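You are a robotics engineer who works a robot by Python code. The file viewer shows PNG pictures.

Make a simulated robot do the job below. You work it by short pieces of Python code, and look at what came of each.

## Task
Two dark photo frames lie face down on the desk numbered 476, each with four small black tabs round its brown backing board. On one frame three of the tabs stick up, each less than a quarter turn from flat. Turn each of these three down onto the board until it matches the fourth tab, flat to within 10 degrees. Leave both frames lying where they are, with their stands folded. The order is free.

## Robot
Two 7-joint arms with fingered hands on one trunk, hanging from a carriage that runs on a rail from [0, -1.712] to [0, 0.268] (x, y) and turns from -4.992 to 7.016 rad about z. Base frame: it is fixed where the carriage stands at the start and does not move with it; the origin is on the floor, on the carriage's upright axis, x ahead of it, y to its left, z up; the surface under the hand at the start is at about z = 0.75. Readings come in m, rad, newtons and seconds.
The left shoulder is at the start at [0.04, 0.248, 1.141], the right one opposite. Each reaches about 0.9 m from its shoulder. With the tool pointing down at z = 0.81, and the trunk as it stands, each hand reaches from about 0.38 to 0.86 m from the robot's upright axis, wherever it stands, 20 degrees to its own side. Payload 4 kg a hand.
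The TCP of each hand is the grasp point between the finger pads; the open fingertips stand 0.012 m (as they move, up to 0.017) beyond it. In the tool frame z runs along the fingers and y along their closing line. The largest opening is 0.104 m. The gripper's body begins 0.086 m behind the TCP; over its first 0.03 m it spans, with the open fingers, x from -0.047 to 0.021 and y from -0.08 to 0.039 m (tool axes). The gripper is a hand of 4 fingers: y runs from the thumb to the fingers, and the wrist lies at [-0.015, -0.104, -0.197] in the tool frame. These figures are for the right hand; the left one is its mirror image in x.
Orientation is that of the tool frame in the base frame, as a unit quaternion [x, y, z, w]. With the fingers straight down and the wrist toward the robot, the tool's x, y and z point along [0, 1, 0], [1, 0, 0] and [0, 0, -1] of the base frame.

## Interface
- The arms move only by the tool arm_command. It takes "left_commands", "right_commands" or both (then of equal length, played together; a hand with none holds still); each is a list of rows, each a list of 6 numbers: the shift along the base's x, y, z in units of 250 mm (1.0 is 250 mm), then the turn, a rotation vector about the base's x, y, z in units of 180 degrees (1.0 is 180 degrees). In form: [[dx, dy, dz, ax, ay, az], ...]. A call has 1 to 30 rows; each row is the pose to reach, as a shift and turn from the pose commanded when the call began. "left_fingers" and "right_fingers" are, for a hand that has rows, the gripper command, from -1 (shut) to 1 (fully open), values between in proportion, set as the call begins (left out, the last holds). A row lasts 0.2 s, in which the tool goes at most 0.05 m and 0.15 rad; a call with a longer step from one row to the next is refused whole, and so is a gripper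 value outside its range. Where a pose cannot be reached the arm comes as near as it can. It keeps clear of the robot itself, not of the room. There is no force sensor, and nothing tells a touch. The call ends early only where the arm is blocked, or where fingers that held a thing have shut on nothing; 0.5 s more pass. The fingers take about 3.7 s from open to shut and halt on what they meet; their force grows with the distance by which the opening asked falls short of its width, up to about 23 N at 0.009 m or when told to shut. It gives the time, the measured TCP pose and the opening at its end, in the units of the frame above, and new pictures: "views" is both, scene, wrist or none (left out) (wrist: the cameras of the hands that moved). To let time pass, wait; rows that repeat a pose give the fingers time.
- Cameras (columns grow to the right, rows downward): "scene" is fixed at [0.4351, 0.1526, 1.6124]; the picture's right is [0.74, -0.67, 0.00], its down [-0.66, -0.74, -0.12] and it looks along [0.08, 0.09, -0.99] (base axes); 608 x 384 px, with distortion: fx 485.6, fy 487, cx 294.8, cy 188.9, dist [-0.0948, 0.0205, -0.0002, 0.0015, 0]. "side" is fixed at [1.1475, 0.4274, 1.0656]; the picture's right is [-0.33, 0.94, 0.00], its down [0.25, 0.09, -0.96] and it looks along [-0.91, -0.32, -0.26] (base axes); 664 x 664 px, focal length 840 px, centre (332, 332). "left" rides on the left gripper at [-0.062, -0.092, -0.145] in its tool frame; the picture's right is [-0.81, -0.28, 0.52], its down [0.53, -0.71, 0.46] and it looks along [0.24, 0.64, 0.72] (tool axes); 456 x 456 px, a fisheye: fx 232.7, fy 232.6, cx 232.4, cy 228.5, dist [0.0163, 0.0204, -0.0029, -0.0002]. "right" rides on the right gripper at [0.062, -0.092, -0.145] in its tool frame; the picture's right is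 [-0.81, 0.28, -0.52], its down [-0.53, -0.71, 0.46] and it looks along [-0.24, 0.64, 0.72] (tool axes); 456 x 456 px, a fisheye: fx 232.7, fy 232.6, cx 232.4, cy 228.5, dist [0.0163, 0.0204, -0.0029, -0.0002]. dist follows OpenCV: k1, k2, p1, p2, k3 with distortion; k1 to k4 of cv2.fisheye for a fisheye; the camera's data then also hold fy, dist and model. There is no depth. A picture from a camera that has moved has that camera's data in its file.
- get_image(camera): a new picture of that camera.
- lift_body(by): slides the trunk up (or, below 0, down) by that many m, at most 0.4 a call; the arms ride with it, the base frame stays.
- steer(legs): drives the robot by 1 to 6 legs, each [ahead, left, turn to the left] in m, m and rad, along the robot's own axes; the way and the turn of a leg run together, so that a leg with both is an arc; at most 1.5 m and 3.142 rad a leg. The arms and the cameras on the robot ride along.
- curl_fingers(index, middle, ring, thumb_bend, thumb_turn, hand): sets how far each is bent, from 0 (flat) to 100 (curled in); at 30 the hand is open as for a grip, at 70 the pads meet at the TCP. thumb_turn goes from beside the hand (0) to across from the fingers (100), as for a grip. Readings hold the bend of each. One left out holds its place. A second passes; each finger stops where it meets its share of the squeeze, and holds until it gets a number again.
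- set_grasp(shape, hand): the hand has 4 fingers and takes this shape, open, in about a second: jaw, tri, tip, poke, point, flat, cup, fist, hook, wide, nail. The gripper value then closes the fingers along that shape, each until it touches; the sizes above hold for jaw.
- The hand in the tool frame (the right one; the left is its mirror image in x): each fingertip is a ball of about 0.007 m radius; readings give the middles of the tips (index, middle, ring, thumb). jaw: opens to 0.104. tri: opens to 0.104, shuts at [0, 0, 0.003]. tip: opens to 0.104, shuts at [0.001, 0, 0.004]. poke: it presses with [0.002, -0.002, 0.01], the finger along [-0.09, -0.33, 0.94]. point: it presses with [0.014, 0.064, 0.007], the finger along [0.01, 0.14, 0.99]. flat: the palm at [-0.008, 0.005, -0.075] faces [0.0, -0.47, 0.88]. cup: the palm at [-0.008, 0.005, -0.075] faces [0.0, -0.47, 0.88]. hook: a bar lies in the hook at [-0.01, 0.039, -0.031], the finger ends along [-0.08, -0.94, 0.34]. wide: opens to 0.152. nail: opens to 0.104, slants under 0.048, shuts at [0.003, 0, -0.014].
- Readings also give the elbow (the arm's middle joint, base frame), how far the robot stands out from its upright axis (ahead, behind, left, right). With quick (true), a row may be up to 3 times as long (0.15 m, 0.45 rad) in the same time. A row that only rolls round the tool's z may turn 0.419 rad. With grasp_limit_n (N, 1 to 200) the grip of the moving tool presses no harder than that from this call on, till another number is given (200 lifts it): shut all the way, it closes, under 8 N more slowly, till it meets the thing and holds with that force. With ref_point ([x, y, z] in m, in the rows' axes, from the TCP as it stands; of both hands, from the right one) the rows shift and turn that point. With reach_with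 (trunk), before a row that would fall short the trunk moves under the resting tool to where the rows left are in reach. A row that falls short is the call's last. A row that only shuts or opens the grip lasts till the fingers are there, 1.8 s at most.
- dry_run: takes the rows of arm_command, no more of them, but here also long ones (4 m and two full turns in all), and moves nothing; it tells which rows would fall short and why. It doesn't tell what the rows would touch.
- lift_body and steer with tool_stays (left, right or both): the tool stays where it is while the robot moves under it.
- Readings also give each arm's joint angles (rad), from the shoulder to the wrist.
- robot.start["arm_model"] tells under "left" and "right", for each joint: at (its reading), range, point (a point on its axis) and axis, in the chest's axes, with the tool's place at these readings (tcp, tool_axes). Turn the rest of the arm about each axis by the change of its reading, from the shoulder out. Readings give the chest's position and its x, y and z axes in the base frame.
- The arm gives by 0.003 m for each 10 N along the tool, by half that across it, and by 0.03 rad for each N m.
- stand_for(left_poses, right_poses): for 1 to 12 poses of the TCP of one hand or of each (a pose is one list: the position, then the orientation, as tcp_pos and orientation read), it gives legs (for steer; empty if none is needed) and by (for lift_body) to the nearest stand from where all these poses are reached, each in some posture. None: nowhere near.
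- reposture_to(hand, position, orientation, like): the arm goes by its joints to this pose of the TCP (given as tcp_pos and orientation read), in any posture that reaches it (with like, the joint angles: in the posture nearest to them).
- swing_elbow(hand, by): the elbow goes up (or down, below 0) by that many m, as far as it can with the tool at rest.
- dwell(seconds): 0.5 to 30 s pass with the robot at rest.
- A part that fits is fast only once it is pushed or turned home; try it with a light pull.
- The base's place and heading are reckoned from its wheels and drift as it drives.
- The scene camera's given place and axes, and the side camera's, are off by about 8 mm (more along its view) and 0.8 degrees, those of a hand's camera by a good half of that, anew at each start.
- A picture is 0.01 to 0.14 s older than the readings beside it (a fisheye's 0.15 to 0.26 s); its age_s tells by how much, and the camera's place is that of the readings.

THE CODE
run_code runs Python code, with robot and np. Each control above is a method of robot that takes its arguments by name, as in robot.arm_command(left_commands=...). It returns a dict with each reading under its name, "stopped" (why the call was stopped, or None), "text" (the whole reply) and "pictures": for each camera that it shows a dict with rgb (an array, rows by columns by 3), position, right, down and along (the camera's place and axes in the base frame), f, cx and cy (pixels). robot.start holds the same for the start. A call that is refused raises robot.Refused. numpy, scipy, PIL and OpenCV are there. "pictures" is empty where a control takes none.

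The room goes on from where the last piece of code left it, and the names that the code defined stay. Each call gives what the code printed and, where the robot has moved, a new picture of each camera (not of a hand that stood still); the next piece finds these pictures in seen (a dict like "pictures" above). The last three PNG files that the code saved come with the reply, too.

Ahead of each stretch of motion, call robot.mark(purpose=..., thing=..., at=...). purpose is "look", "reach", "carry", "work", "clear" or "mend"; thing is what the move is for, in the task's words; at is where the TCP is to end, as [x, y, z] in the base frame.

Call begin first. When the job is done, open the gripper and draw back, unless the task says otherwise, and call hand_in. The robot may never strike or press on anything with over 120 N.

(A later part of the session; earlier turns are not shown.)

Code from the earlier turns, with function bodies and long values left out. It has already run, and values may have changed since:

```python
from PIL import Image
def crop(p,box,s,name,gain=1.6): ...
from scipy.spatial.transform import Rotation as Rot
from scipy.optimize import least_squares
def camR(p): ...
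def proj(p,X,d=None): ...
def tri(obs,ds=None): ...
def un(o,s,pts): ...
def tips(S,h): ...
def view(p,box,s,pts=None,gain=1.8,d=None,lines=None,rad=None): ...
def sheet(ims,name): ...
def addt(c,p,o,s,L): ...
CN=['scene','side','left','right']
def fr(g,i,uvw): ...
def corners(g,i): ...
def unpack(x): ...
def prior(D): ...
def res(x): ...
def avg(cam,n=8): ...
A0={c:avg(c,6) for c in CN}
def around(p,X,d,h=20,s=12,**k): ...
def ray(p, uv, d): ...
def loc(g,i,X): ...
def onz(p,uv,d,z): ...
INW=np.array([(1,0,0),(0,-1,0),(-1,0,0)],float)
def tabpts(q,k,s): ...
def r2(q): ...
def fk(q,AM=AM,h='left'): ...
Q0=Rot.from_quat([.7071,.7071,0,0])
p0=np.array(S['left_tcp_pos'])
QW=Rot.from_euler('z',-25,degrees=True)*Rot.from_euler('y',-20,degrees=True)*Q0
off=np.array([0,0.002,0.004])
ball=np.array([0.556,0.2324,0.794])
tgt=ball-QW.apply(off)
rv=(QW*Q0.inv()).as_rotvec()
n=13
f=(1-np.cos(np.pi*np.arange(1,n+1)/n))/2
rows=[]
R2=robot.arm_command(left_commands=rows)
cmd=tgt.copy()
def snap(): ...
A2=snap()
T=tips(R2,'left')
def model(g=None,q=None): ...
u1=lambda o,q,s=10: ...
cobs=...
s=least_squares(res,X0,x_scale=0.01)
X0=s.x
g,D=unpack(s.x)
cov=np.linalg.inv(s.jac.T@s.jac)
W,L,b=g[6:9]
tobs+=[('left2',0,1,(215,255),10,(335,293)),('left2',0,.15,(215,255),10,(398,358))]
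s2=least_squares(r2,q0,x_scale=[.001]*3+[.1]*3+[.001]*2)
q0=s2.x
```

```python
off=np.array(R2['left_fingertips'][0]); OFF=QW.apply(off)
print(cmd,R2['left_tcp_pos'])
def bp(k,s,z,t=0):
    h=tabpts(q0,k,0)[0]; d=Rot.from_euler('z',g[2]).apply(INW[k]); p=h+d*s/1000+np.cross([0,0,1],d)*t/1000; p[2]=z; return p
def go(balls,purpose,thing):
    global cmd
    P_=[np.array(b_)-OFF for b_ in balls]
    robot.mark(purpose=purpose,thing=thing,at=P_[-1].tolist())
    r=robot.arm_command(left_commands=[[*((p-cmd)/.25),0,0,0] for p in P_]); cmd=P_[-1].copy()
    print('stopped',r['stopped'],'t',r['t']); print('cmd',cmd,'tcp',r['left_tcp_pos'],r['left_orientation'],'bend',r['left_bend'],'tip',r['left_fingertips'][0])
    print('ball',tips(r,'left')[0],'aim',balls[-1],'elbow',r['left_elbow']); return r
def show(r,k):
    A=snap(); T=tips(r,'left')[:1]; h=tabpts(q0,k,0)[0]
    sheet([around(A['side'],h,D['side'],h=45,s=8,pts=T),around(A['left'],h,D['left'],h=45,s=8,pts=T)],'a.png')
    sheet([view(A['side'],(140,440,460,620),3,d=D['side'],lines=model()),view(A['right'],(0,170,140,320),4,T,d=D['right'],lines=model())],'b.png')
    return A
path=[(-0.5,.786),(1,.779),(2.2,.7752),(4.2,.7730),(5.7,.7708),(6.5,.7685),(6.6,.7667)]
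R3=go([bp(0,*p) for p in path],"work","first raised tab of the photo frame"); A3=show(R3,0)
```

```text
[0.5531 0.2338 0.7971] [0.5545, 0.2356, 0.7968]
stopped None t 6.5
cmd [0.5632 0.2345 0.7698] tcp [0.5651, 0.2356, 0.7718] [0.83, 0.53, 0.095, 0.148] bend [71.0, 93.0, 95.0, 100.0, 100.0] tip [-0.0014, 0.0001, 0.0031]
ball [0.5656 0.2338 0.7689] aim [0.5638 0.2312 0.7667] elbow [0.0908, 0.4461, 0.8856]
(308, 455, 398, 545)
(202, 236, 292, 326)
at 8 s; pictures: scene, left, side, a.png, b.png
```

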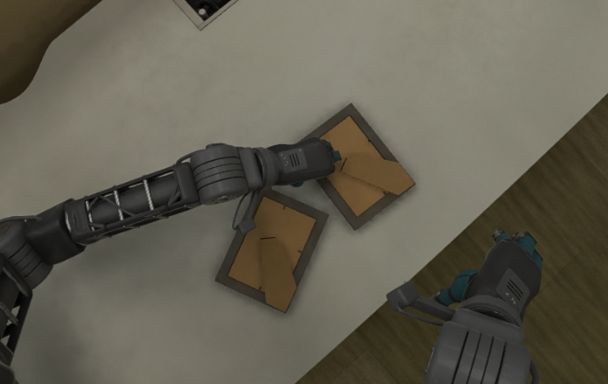

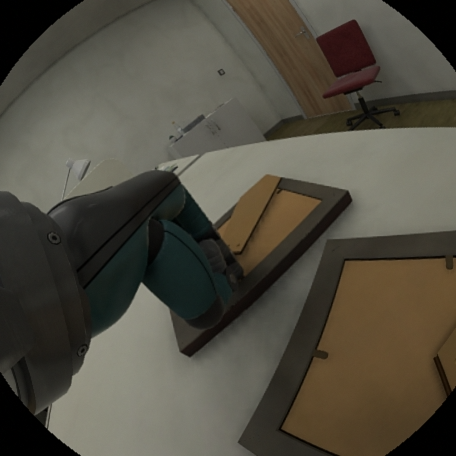

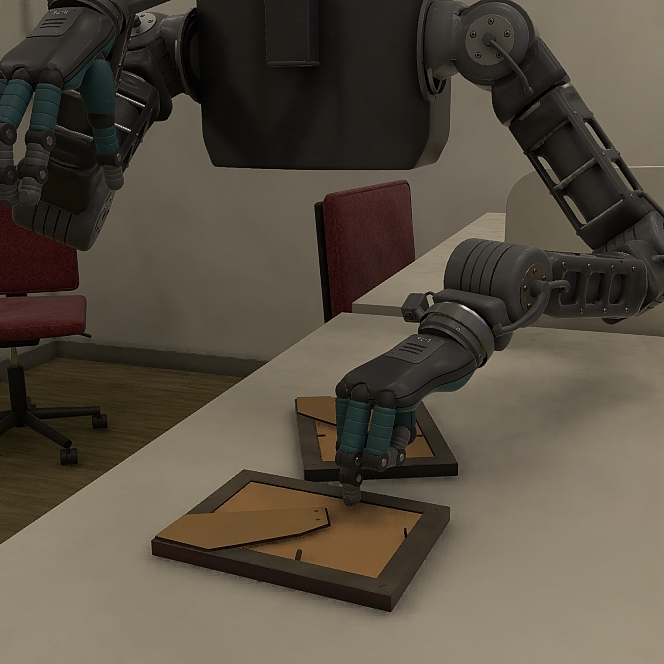

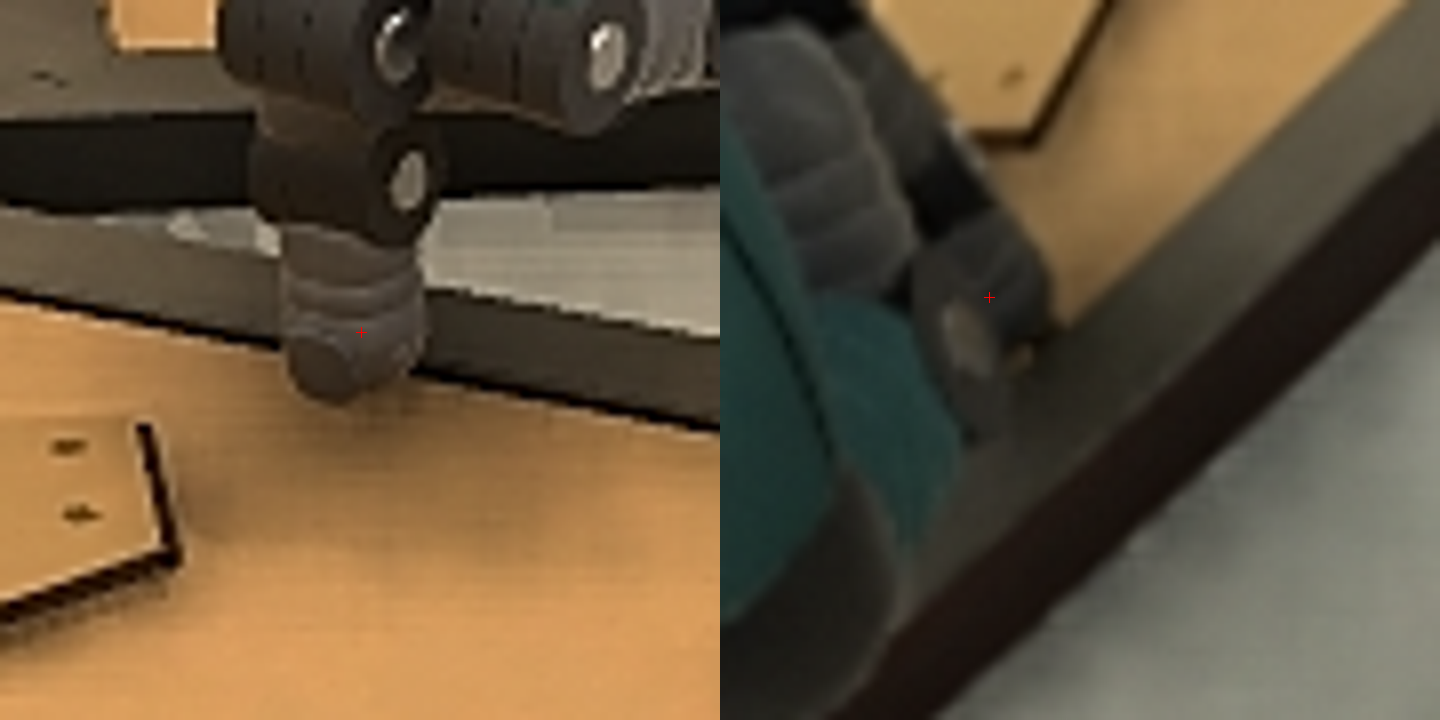

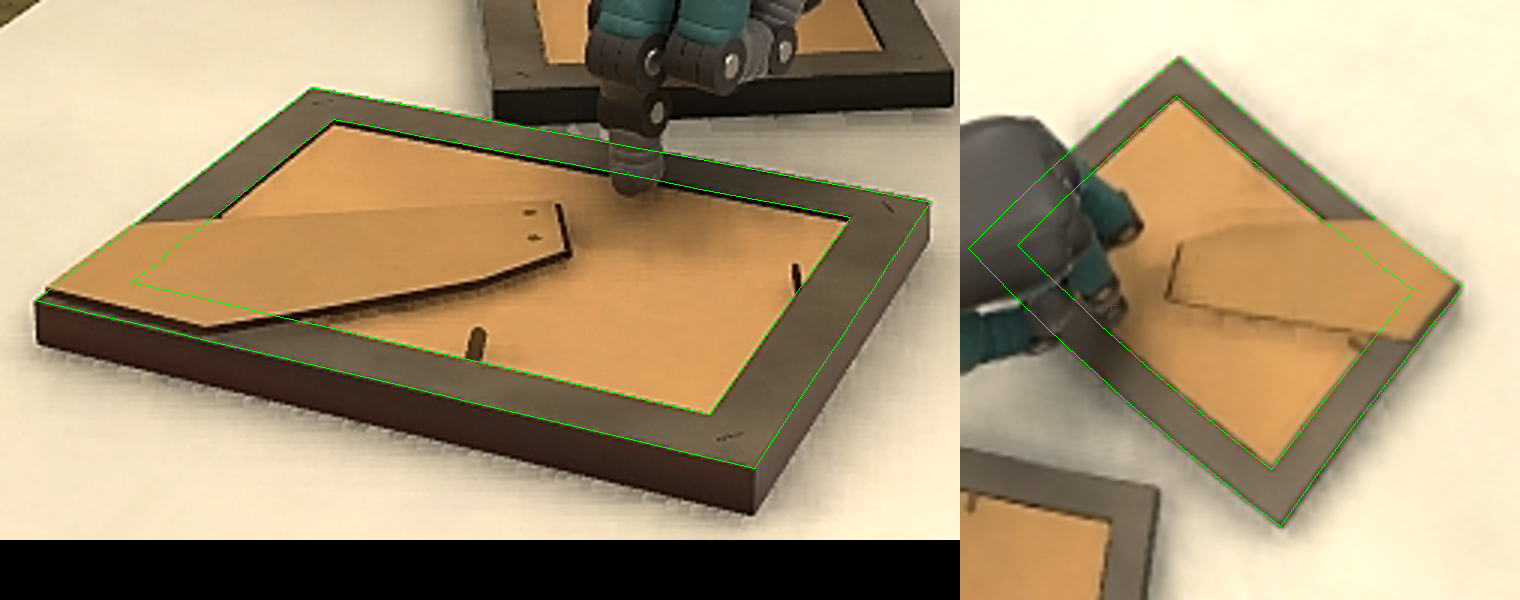

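```python
b0=bp(0,6.6,.7667)
R4=go([b0+[0,0,.007],b0+[.002,.003,.016],b0+[.008,.011,.023]],"reach","second raised tab of the photo frame"); A4=show(R4,0)
def fan(k,angs=(0,10,20,30)): 
    Ls=[]
    for a in angs:
        q=q0.copy(); q[3+k]=np.radians(a); Ls.append(tabpts(q,k,q[6])[0])
    return np.array(Ls+[tabpts(q0,k,0)[0]])
def zoomtab(A,k,name='c.png'):
    h=tabpts(q0,k,0)[0]
    sheet([around(A[c],h,D[c],h=14,s=14,pts=fan(k)) for c in ('side','left','right','scene')],name)
zoomtab(A4,0)
```

```text
stopped None t 8.6
cmd [0.5712 0.2455 0.7928] tcp [0.5724, 0.2471, 0.7927] [0.831, 0.529, 0.094, 0.146] bend [71.0, 93.0, 95.0, 100.0, 100.0] tip [-0.0014, 0.0001, 0.0031]
ball [0.5729 0.2453 0.7898] aim [0.5718 0.2422 0.7897] elbow [0.1023, 0.4522, 0.8919]
(308, 455, 398, 545)
(231, 242, 321, 332)
(339, 486, 367, 514)
(262, 273, 290, 301)
(22, 238, 50, 266)
(310, 161, 338, 189)
at 9 s; pictures: scene, left, side, a.png, b.png, c.png
```

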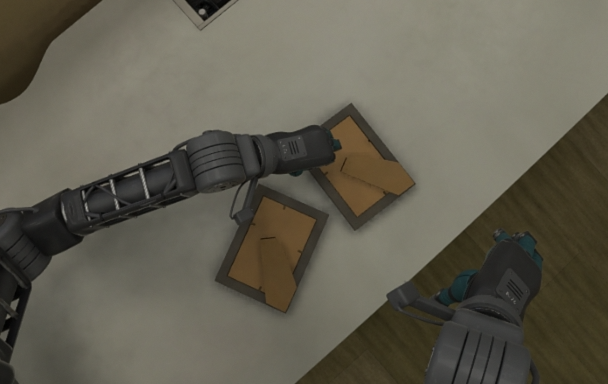

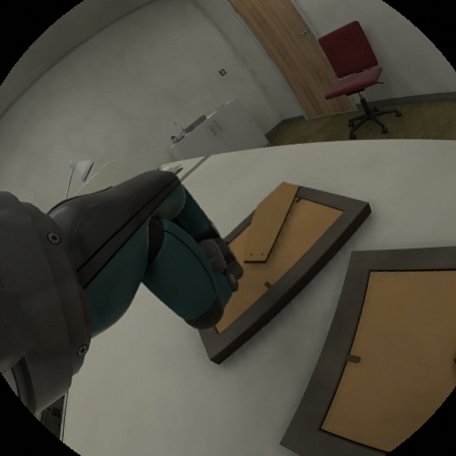

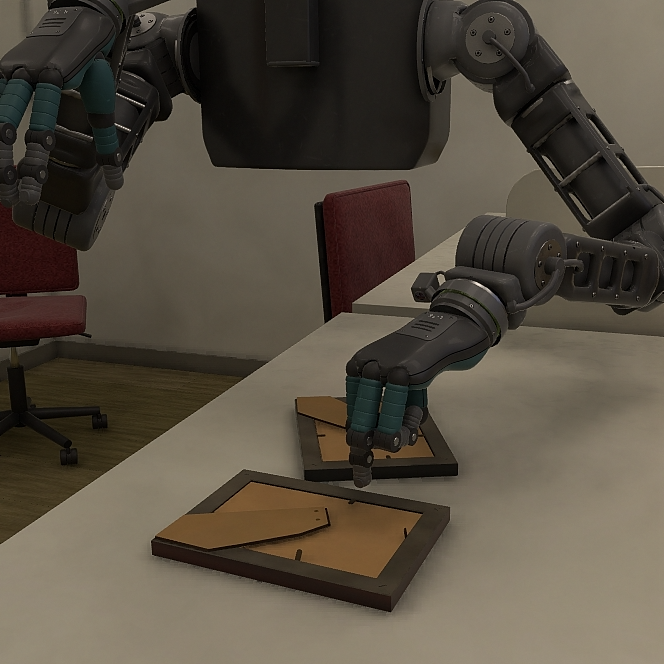

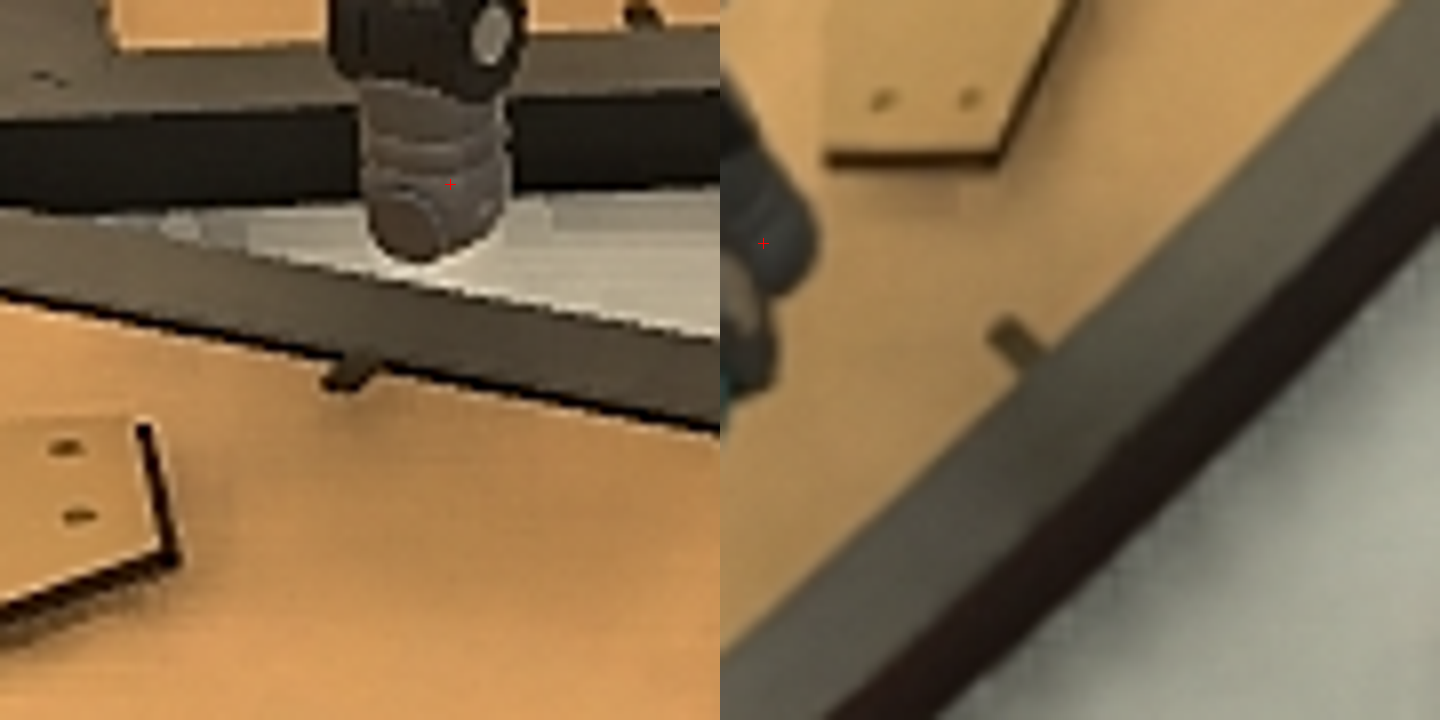

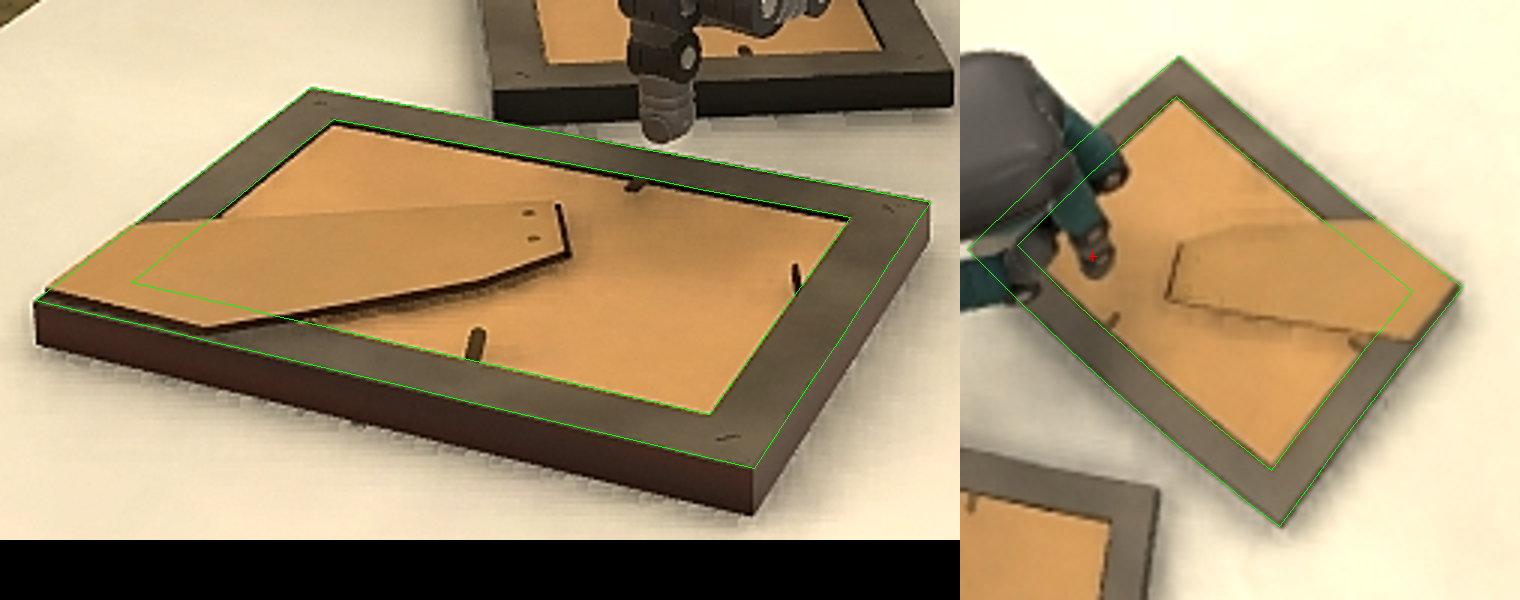

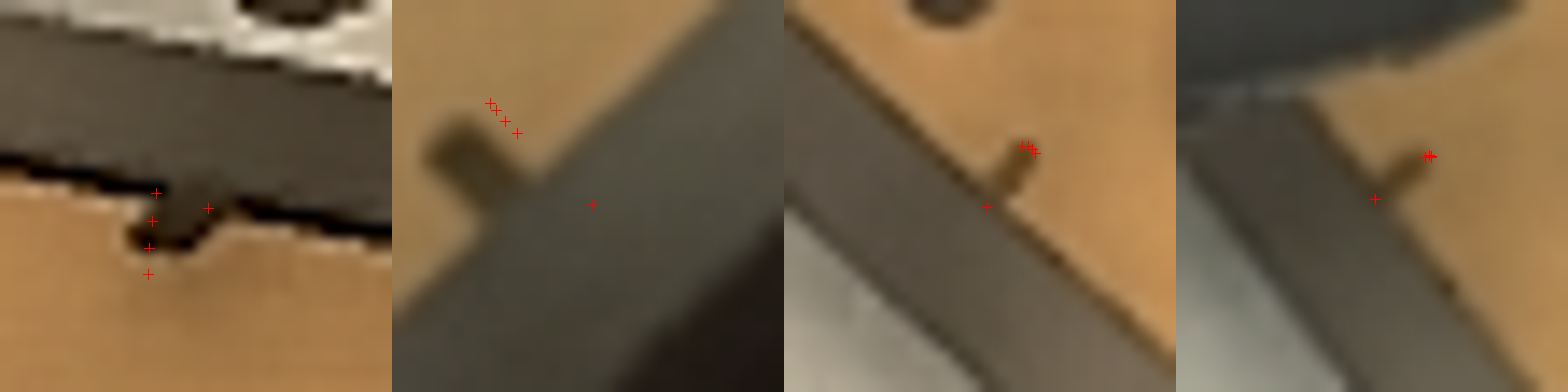

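```python
A4b=snap()
print(A4['left']['position'],A4b['left']['position'],np.abs(A4['left']['rgb']-A4b['left']['rgb']).mean())
def nn(p,box,s,gain=2.2):
    im=Image.fromarray(np.clip(p['rgb'].astype(float)*gain,0,255).astype(np.uint8)).crop(box); return im.resize((im.width*s,im.height*s),Image.NEAREST)
sheet([nn(A4b['side'],(341,492,365,512),20),nn(A0['side'],(408,425,432,445),20),nn(A0['side'],(310,425,334,445),20)],'a.png')
sheet([view(A3['left'],(300,335,340,375),12,gain=2.2),view(A3['left'],(416,240,456,280),12,gain=2.2),view(A2['left'],(360,416,400,456),12,gain=2.2)],'b.png')
def modelB():
    C=corners(g,1); return [np.linspace(C[o+i],C[o+(i+1)%4],20) for o in (0,4) for i in range(4)]
view(A3['left'],(156,156,456,456),4,d=D['left'],lines=model()+modelB()).save('c.png')
```

```text
[0.424  0.248  0.8969] [0.424  0.248  0.8969] 1.3808804151277316
at 9 s; pictures: a.png, b.png, c.png
```

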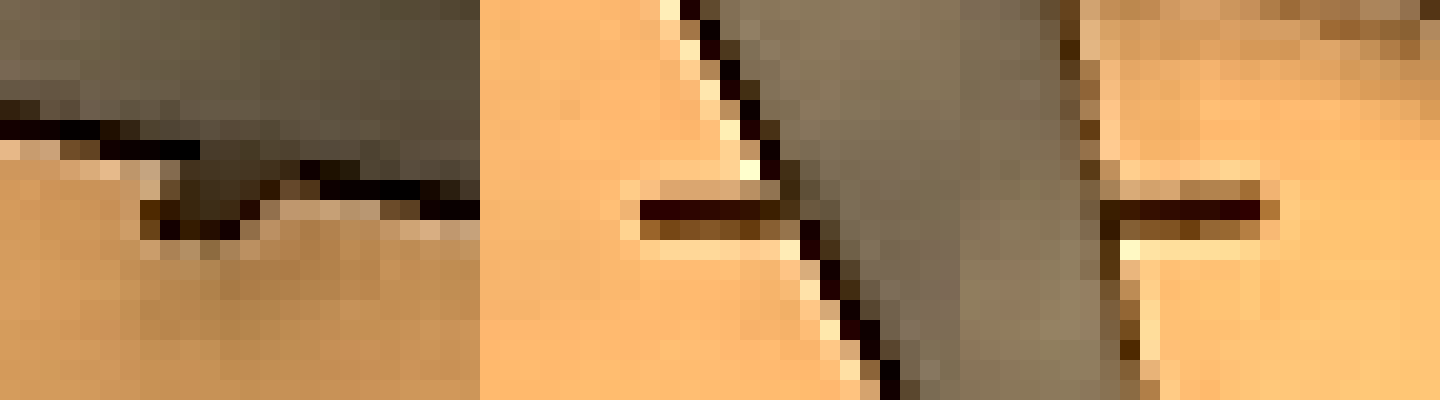

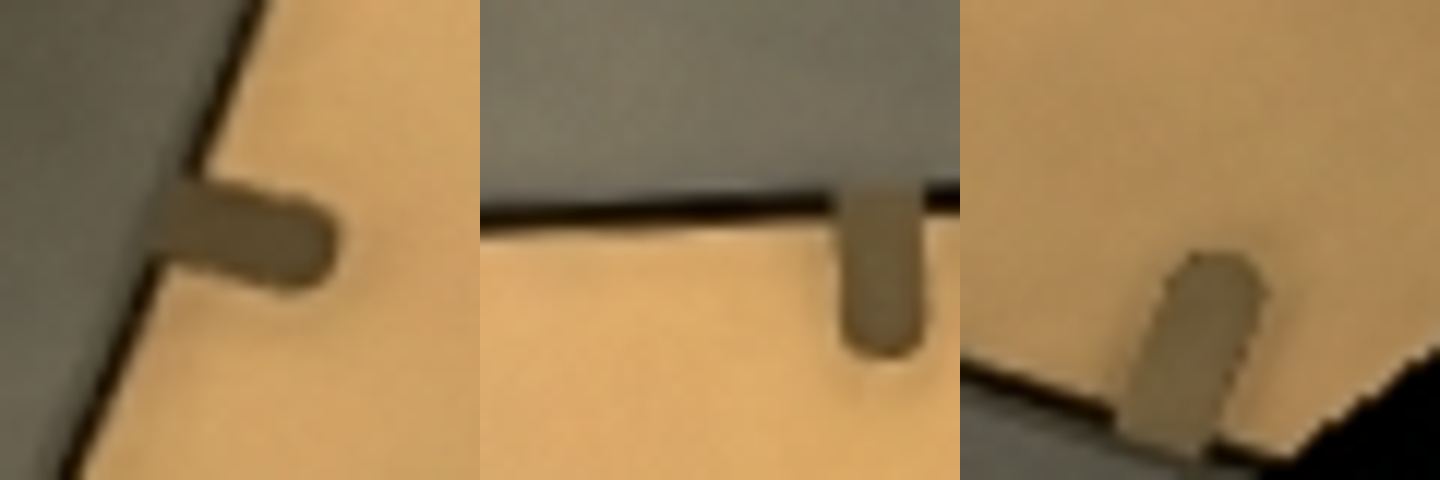

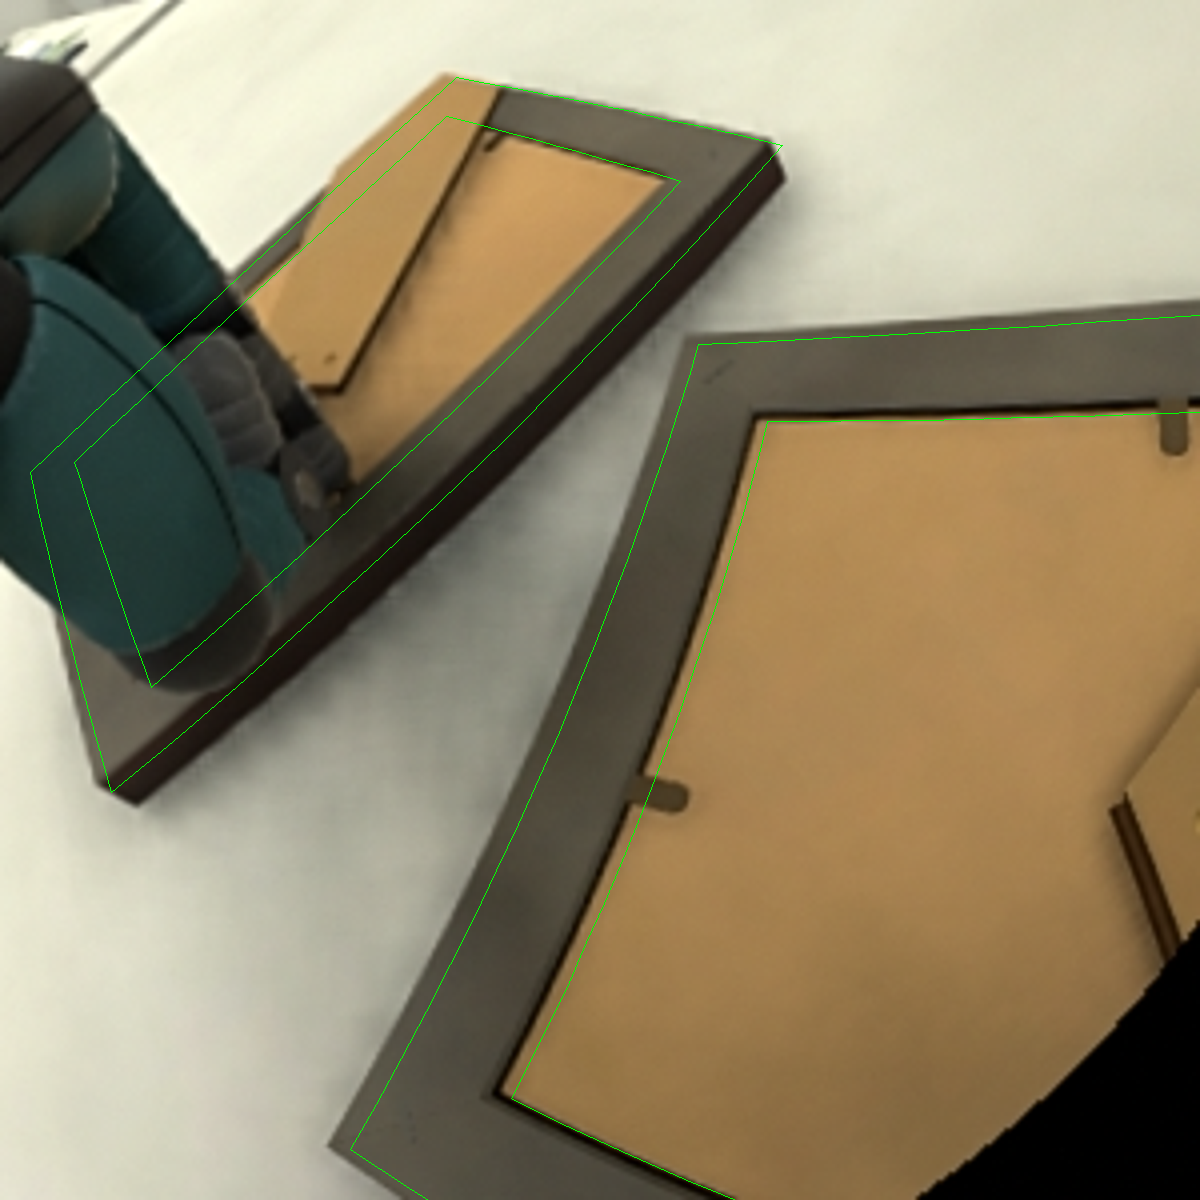

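```python
cobs=cobs[:8]+[('left',A3['left'],0,un((156,156),4,[None,(98,784),(771,140),None,None,None,(670,176)])),
               ('left',A3['left'],1,un((156,156),4,[(686,335),(327,1144),None,None,(753,410),(491,1095),None]))]
addt('side',A3['side'],(308,455),8,[(tips(R3,'left')[0],(354,326),1.0)])
s=least_squares(res,X0,x_scale=0.01); X0=s.x; g,D=unpack(s.x); print(g,np.abs(s.fun).max())
W,L,b=g[6:9]; hu,hv=W/2-b,L/2-b; print(hu,hv)
for o,pts in [((300,335),[(163,213),(340,250),(260,192),(240,278)]),((416,240),[(400,186),(400,360),(358,280),(446,280)])]:
    for q in un(o,12,pts): print(loc(g,1,onz(A3['left'],q,D['left'],g[9]-0.0001)))
tobs=[('side',0,1,(336,479),12,(186,187)),('side',0,0,(336,479),12,(216,252)),('scene',0,1,(311,162),16,(250,175)),('right',0,1,(23,239),16,(228,158)),('right',0,.1,(23,239),16,(213,208)),
('side',1,1,(381,522),12,(291,70)),('side',1,.03,(381,522),12,(303,185)),('right',1,1,(22,199),16,(150,213)),('right',1,0.0,(22,199),16,(140,260)),
('side',2,1,(280,540),12,(237,108)),('side',2,.03,(280,540),12,(215,240)),('scene',2,1,(356,127),16,(195,228)),('left',0,1,(275,125),6,(358,384))]
def r2(q):
    return np.r_[np.concatenate([proj(A0[c],tabpts(q,k,f*q[6]),D[c])[0]-un(o,s,[uv])[0] for c,k,f,o,s,uv in tobs]),(q[7]-0.0004)/0.0002]
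s2=least_squares(r2,q0,x_scale=[.001]*3+[.1]*3+[.001]*2); q0=s2.x
print(q0,np.degrees(q0[3:6]),s2.fun.round(1))
for k in range(3): print(tabpts(q0,k,0),tabpts(q0,k,q0[6]))
print('pressed ball local',loc(g,0,tips(R3,'left')[0]))
zoomtab(A4b,0)
```

```text
[ 0.6092  0.2111 -0.0686  0.4061  0.1966 -1.1379  0.1361  0.1857  0.0166  0.7636  0.0111] 1.7524727111075507
0.051449836534835286 0.07627851756420433
[-0.0091  0.0765 -0.0001]
[-0.0089  0.0681 -0.0001]
[-0.0072  0.0725 -0.0001]
[-0.011   0.072  -0.0001]
[ 0.0517  0.0135 -0.0001]
[ 0.0427  0.0139 -0.0001]
[ 0.0468  0.0156 -0.0001]
[ 0.0467  0.0116 -0.0001]
[ 0.0178 -0.0088  0.0175  0.9549  1.5066  1.0563  0.008   0.0004] [54.7138 86.3192 60.5235] [ 0.2  0.  -0.1 -0.3 -0.  -0.   0.2 -0.1  0.2 -0.1 -0.1 -0.1 -0.6  0.1 -0.8  0.5  0.4 -0.3  0.2 -0.  -0.2  0.3  0.4  0.1  0.1  0.1 -0. ]
[[0.5591 0.2324 0.7633]] [[0.5637 0.2321 0.7698]]
[[0.6056 0.2878 0.7633]] [[0.6056 0.2873 0.7713]]
[[0.6617 0.2251 0.7633]] [[0.6578 0.2253 0.7702]]
pressed ball local [-0.0451  0.0197  0.0053]
(339, 485, 367, 513)
(258, 271, 286, 299)
(22, 238, 50, 266)
(310, 161, 338, 189)
at 9 s; pictures: c.png
```

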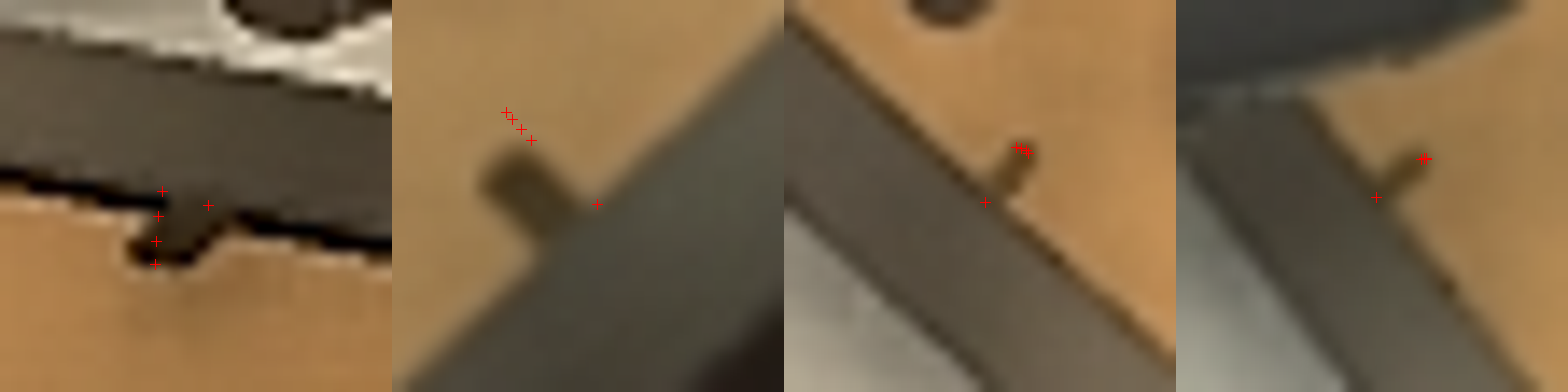

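```python
OFF=OFF+np.array([0.0015,0.0019,0]); q0[6]=0.0083
b0=cmd+OFF; b1=bp(1,-5.8,.782)
pts=[]
for a,z in [(.15,.792),(.45,.793),(.78,.791),(.96,.786),(1,.782)]:
    p=b0+a*(b1-b0); p[2]=z; pts.append(p)
R5=go(pts,"reach","second raised tab of the photo frame"); A5=show(R5,1); zoomtab(A5,0)
```

```text
stopped None t 10.0
cmd [0.6039 0.295  0.7851] tcp [0.605, 0.2954, 0.7839] [0.83, 0.529, 0.095, 0.147] bend [71.0, 93.0, 95.0, 100.0, 100.0] tip [-0.0014, 0.0001, 0.0031]
ball [0.6055 0.2936 0.781 ] aim [0.606  0.2936 0.782 ] elbow [0.1192, 0.4657, 0.9101]
(360, 492, 450, 582)
(208, 233, 298, 323)
(339, 485, 367, 513)
(321, 234, 349, 262)
(22, 238, 50, 266)
(310, 161, 338, 189)
at 10 s; pictures: scene, left, side, a.png, b.png, c.png
```

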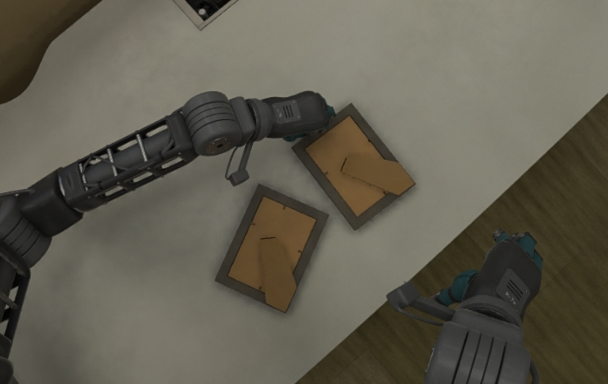

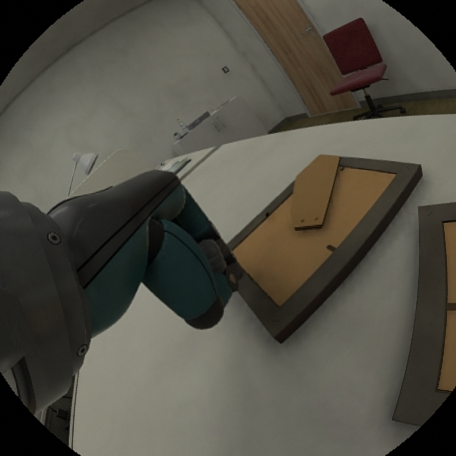

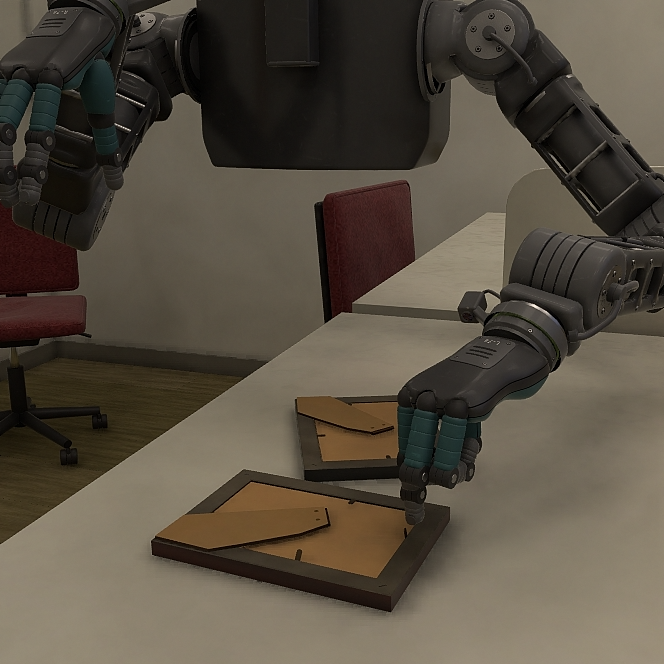

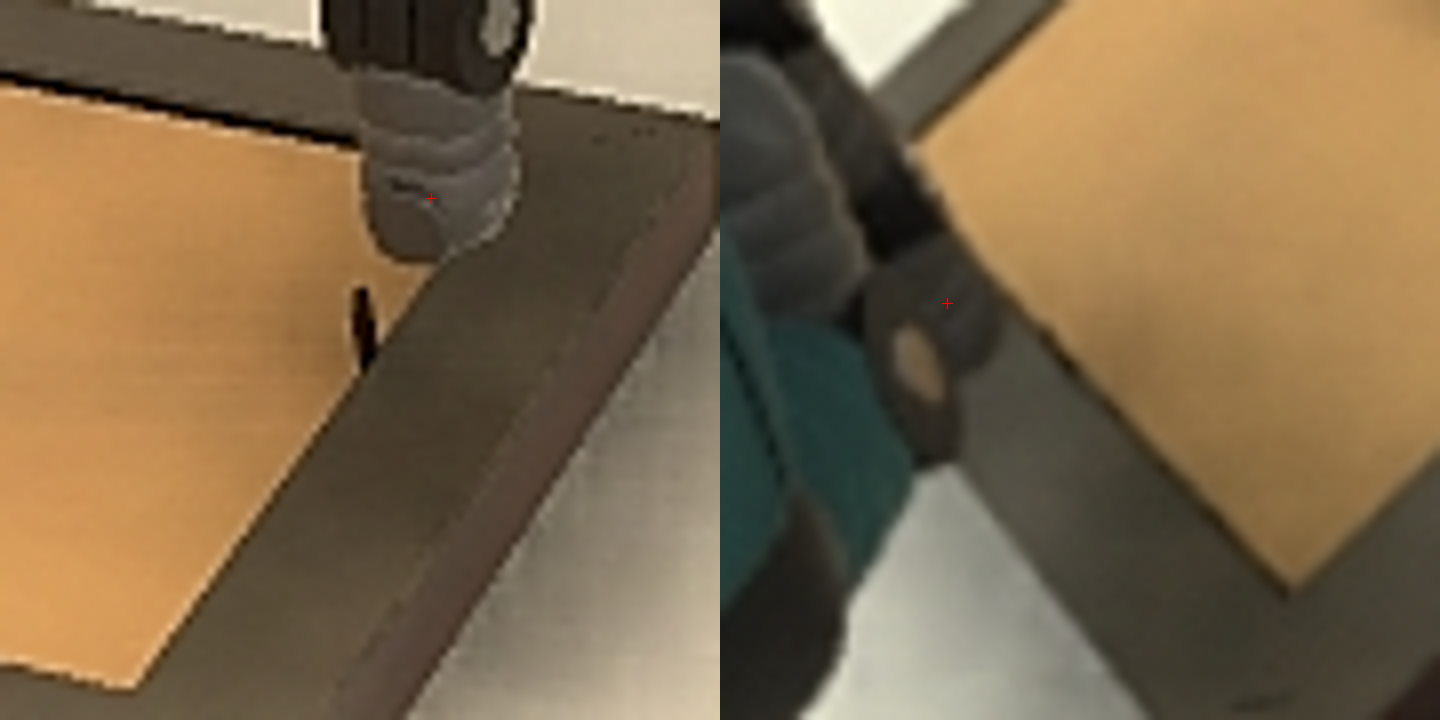

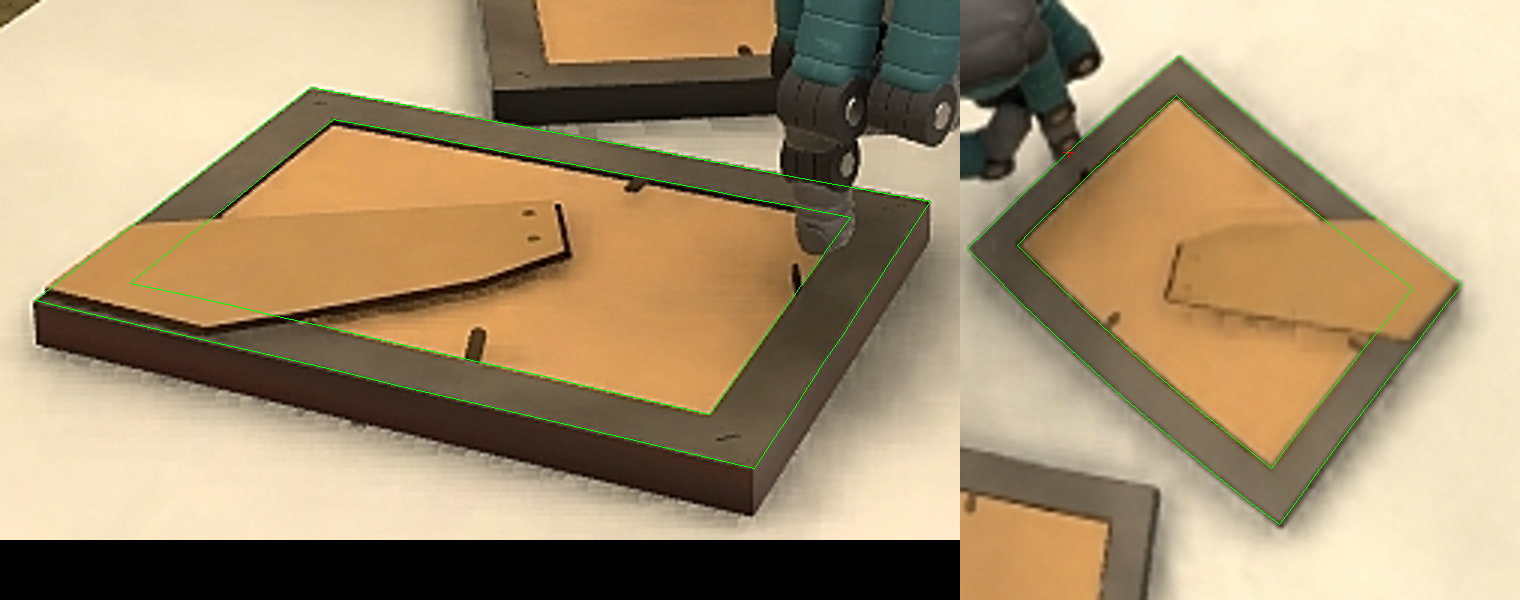

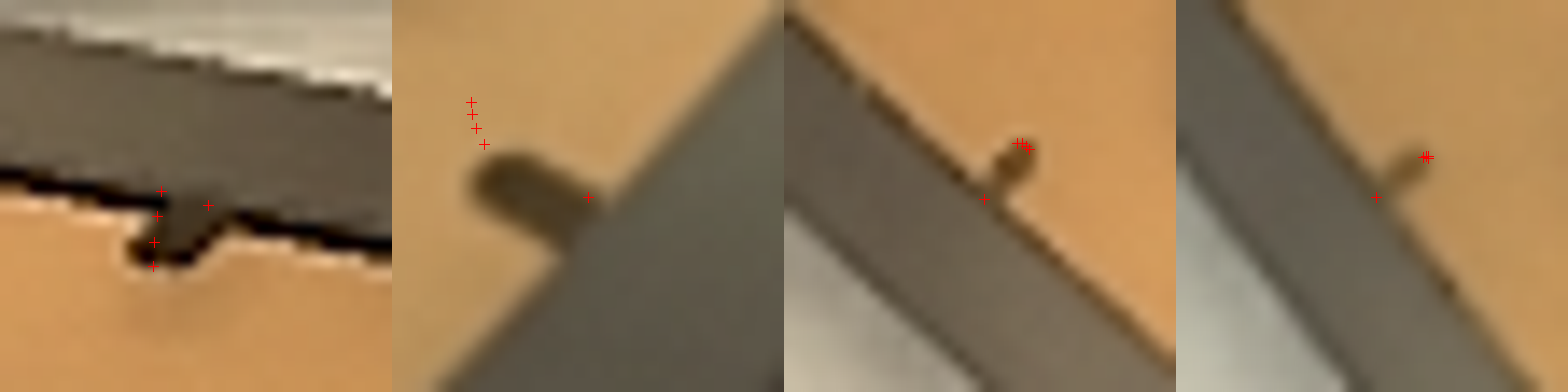

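```python
path=[(-4.8,.7788),(-3.0,.7769),(-1.0,.7756),(1.4,.7744),(3.8,.7729),(5.6,.7708),(6.5,.7685),(6.6,.7668)]
R6=go([bp(1,*p) for p in path],"work","second raised tab of the photo frame"); A6=show(R6,1)
print(loc(g,0,tips(R6,'left')[0]))
```

```text
stopped None t 12.0
cmd [0.603  0.2826 0.7699] tcp [0.6042, 0.284, 0.7688] [0.83, 0.529, 0.095, 0.148] bend [71.0, 93.0, 95.0, 100.0, 100.0] tip [-0.003, -0.0014, 0.0019]
ball [0.6023 0.2816 0.7665] aim [0.6052 0.2812 0.7668] elbow [0.119, 0.4521, 0.9001]
(360, 492, 450, 582)
(186, 234, 276, 324)
[-0.0116  0.0698  0.0029]
at 12 s; pictures: scene, left, side, a.png, b.png
```

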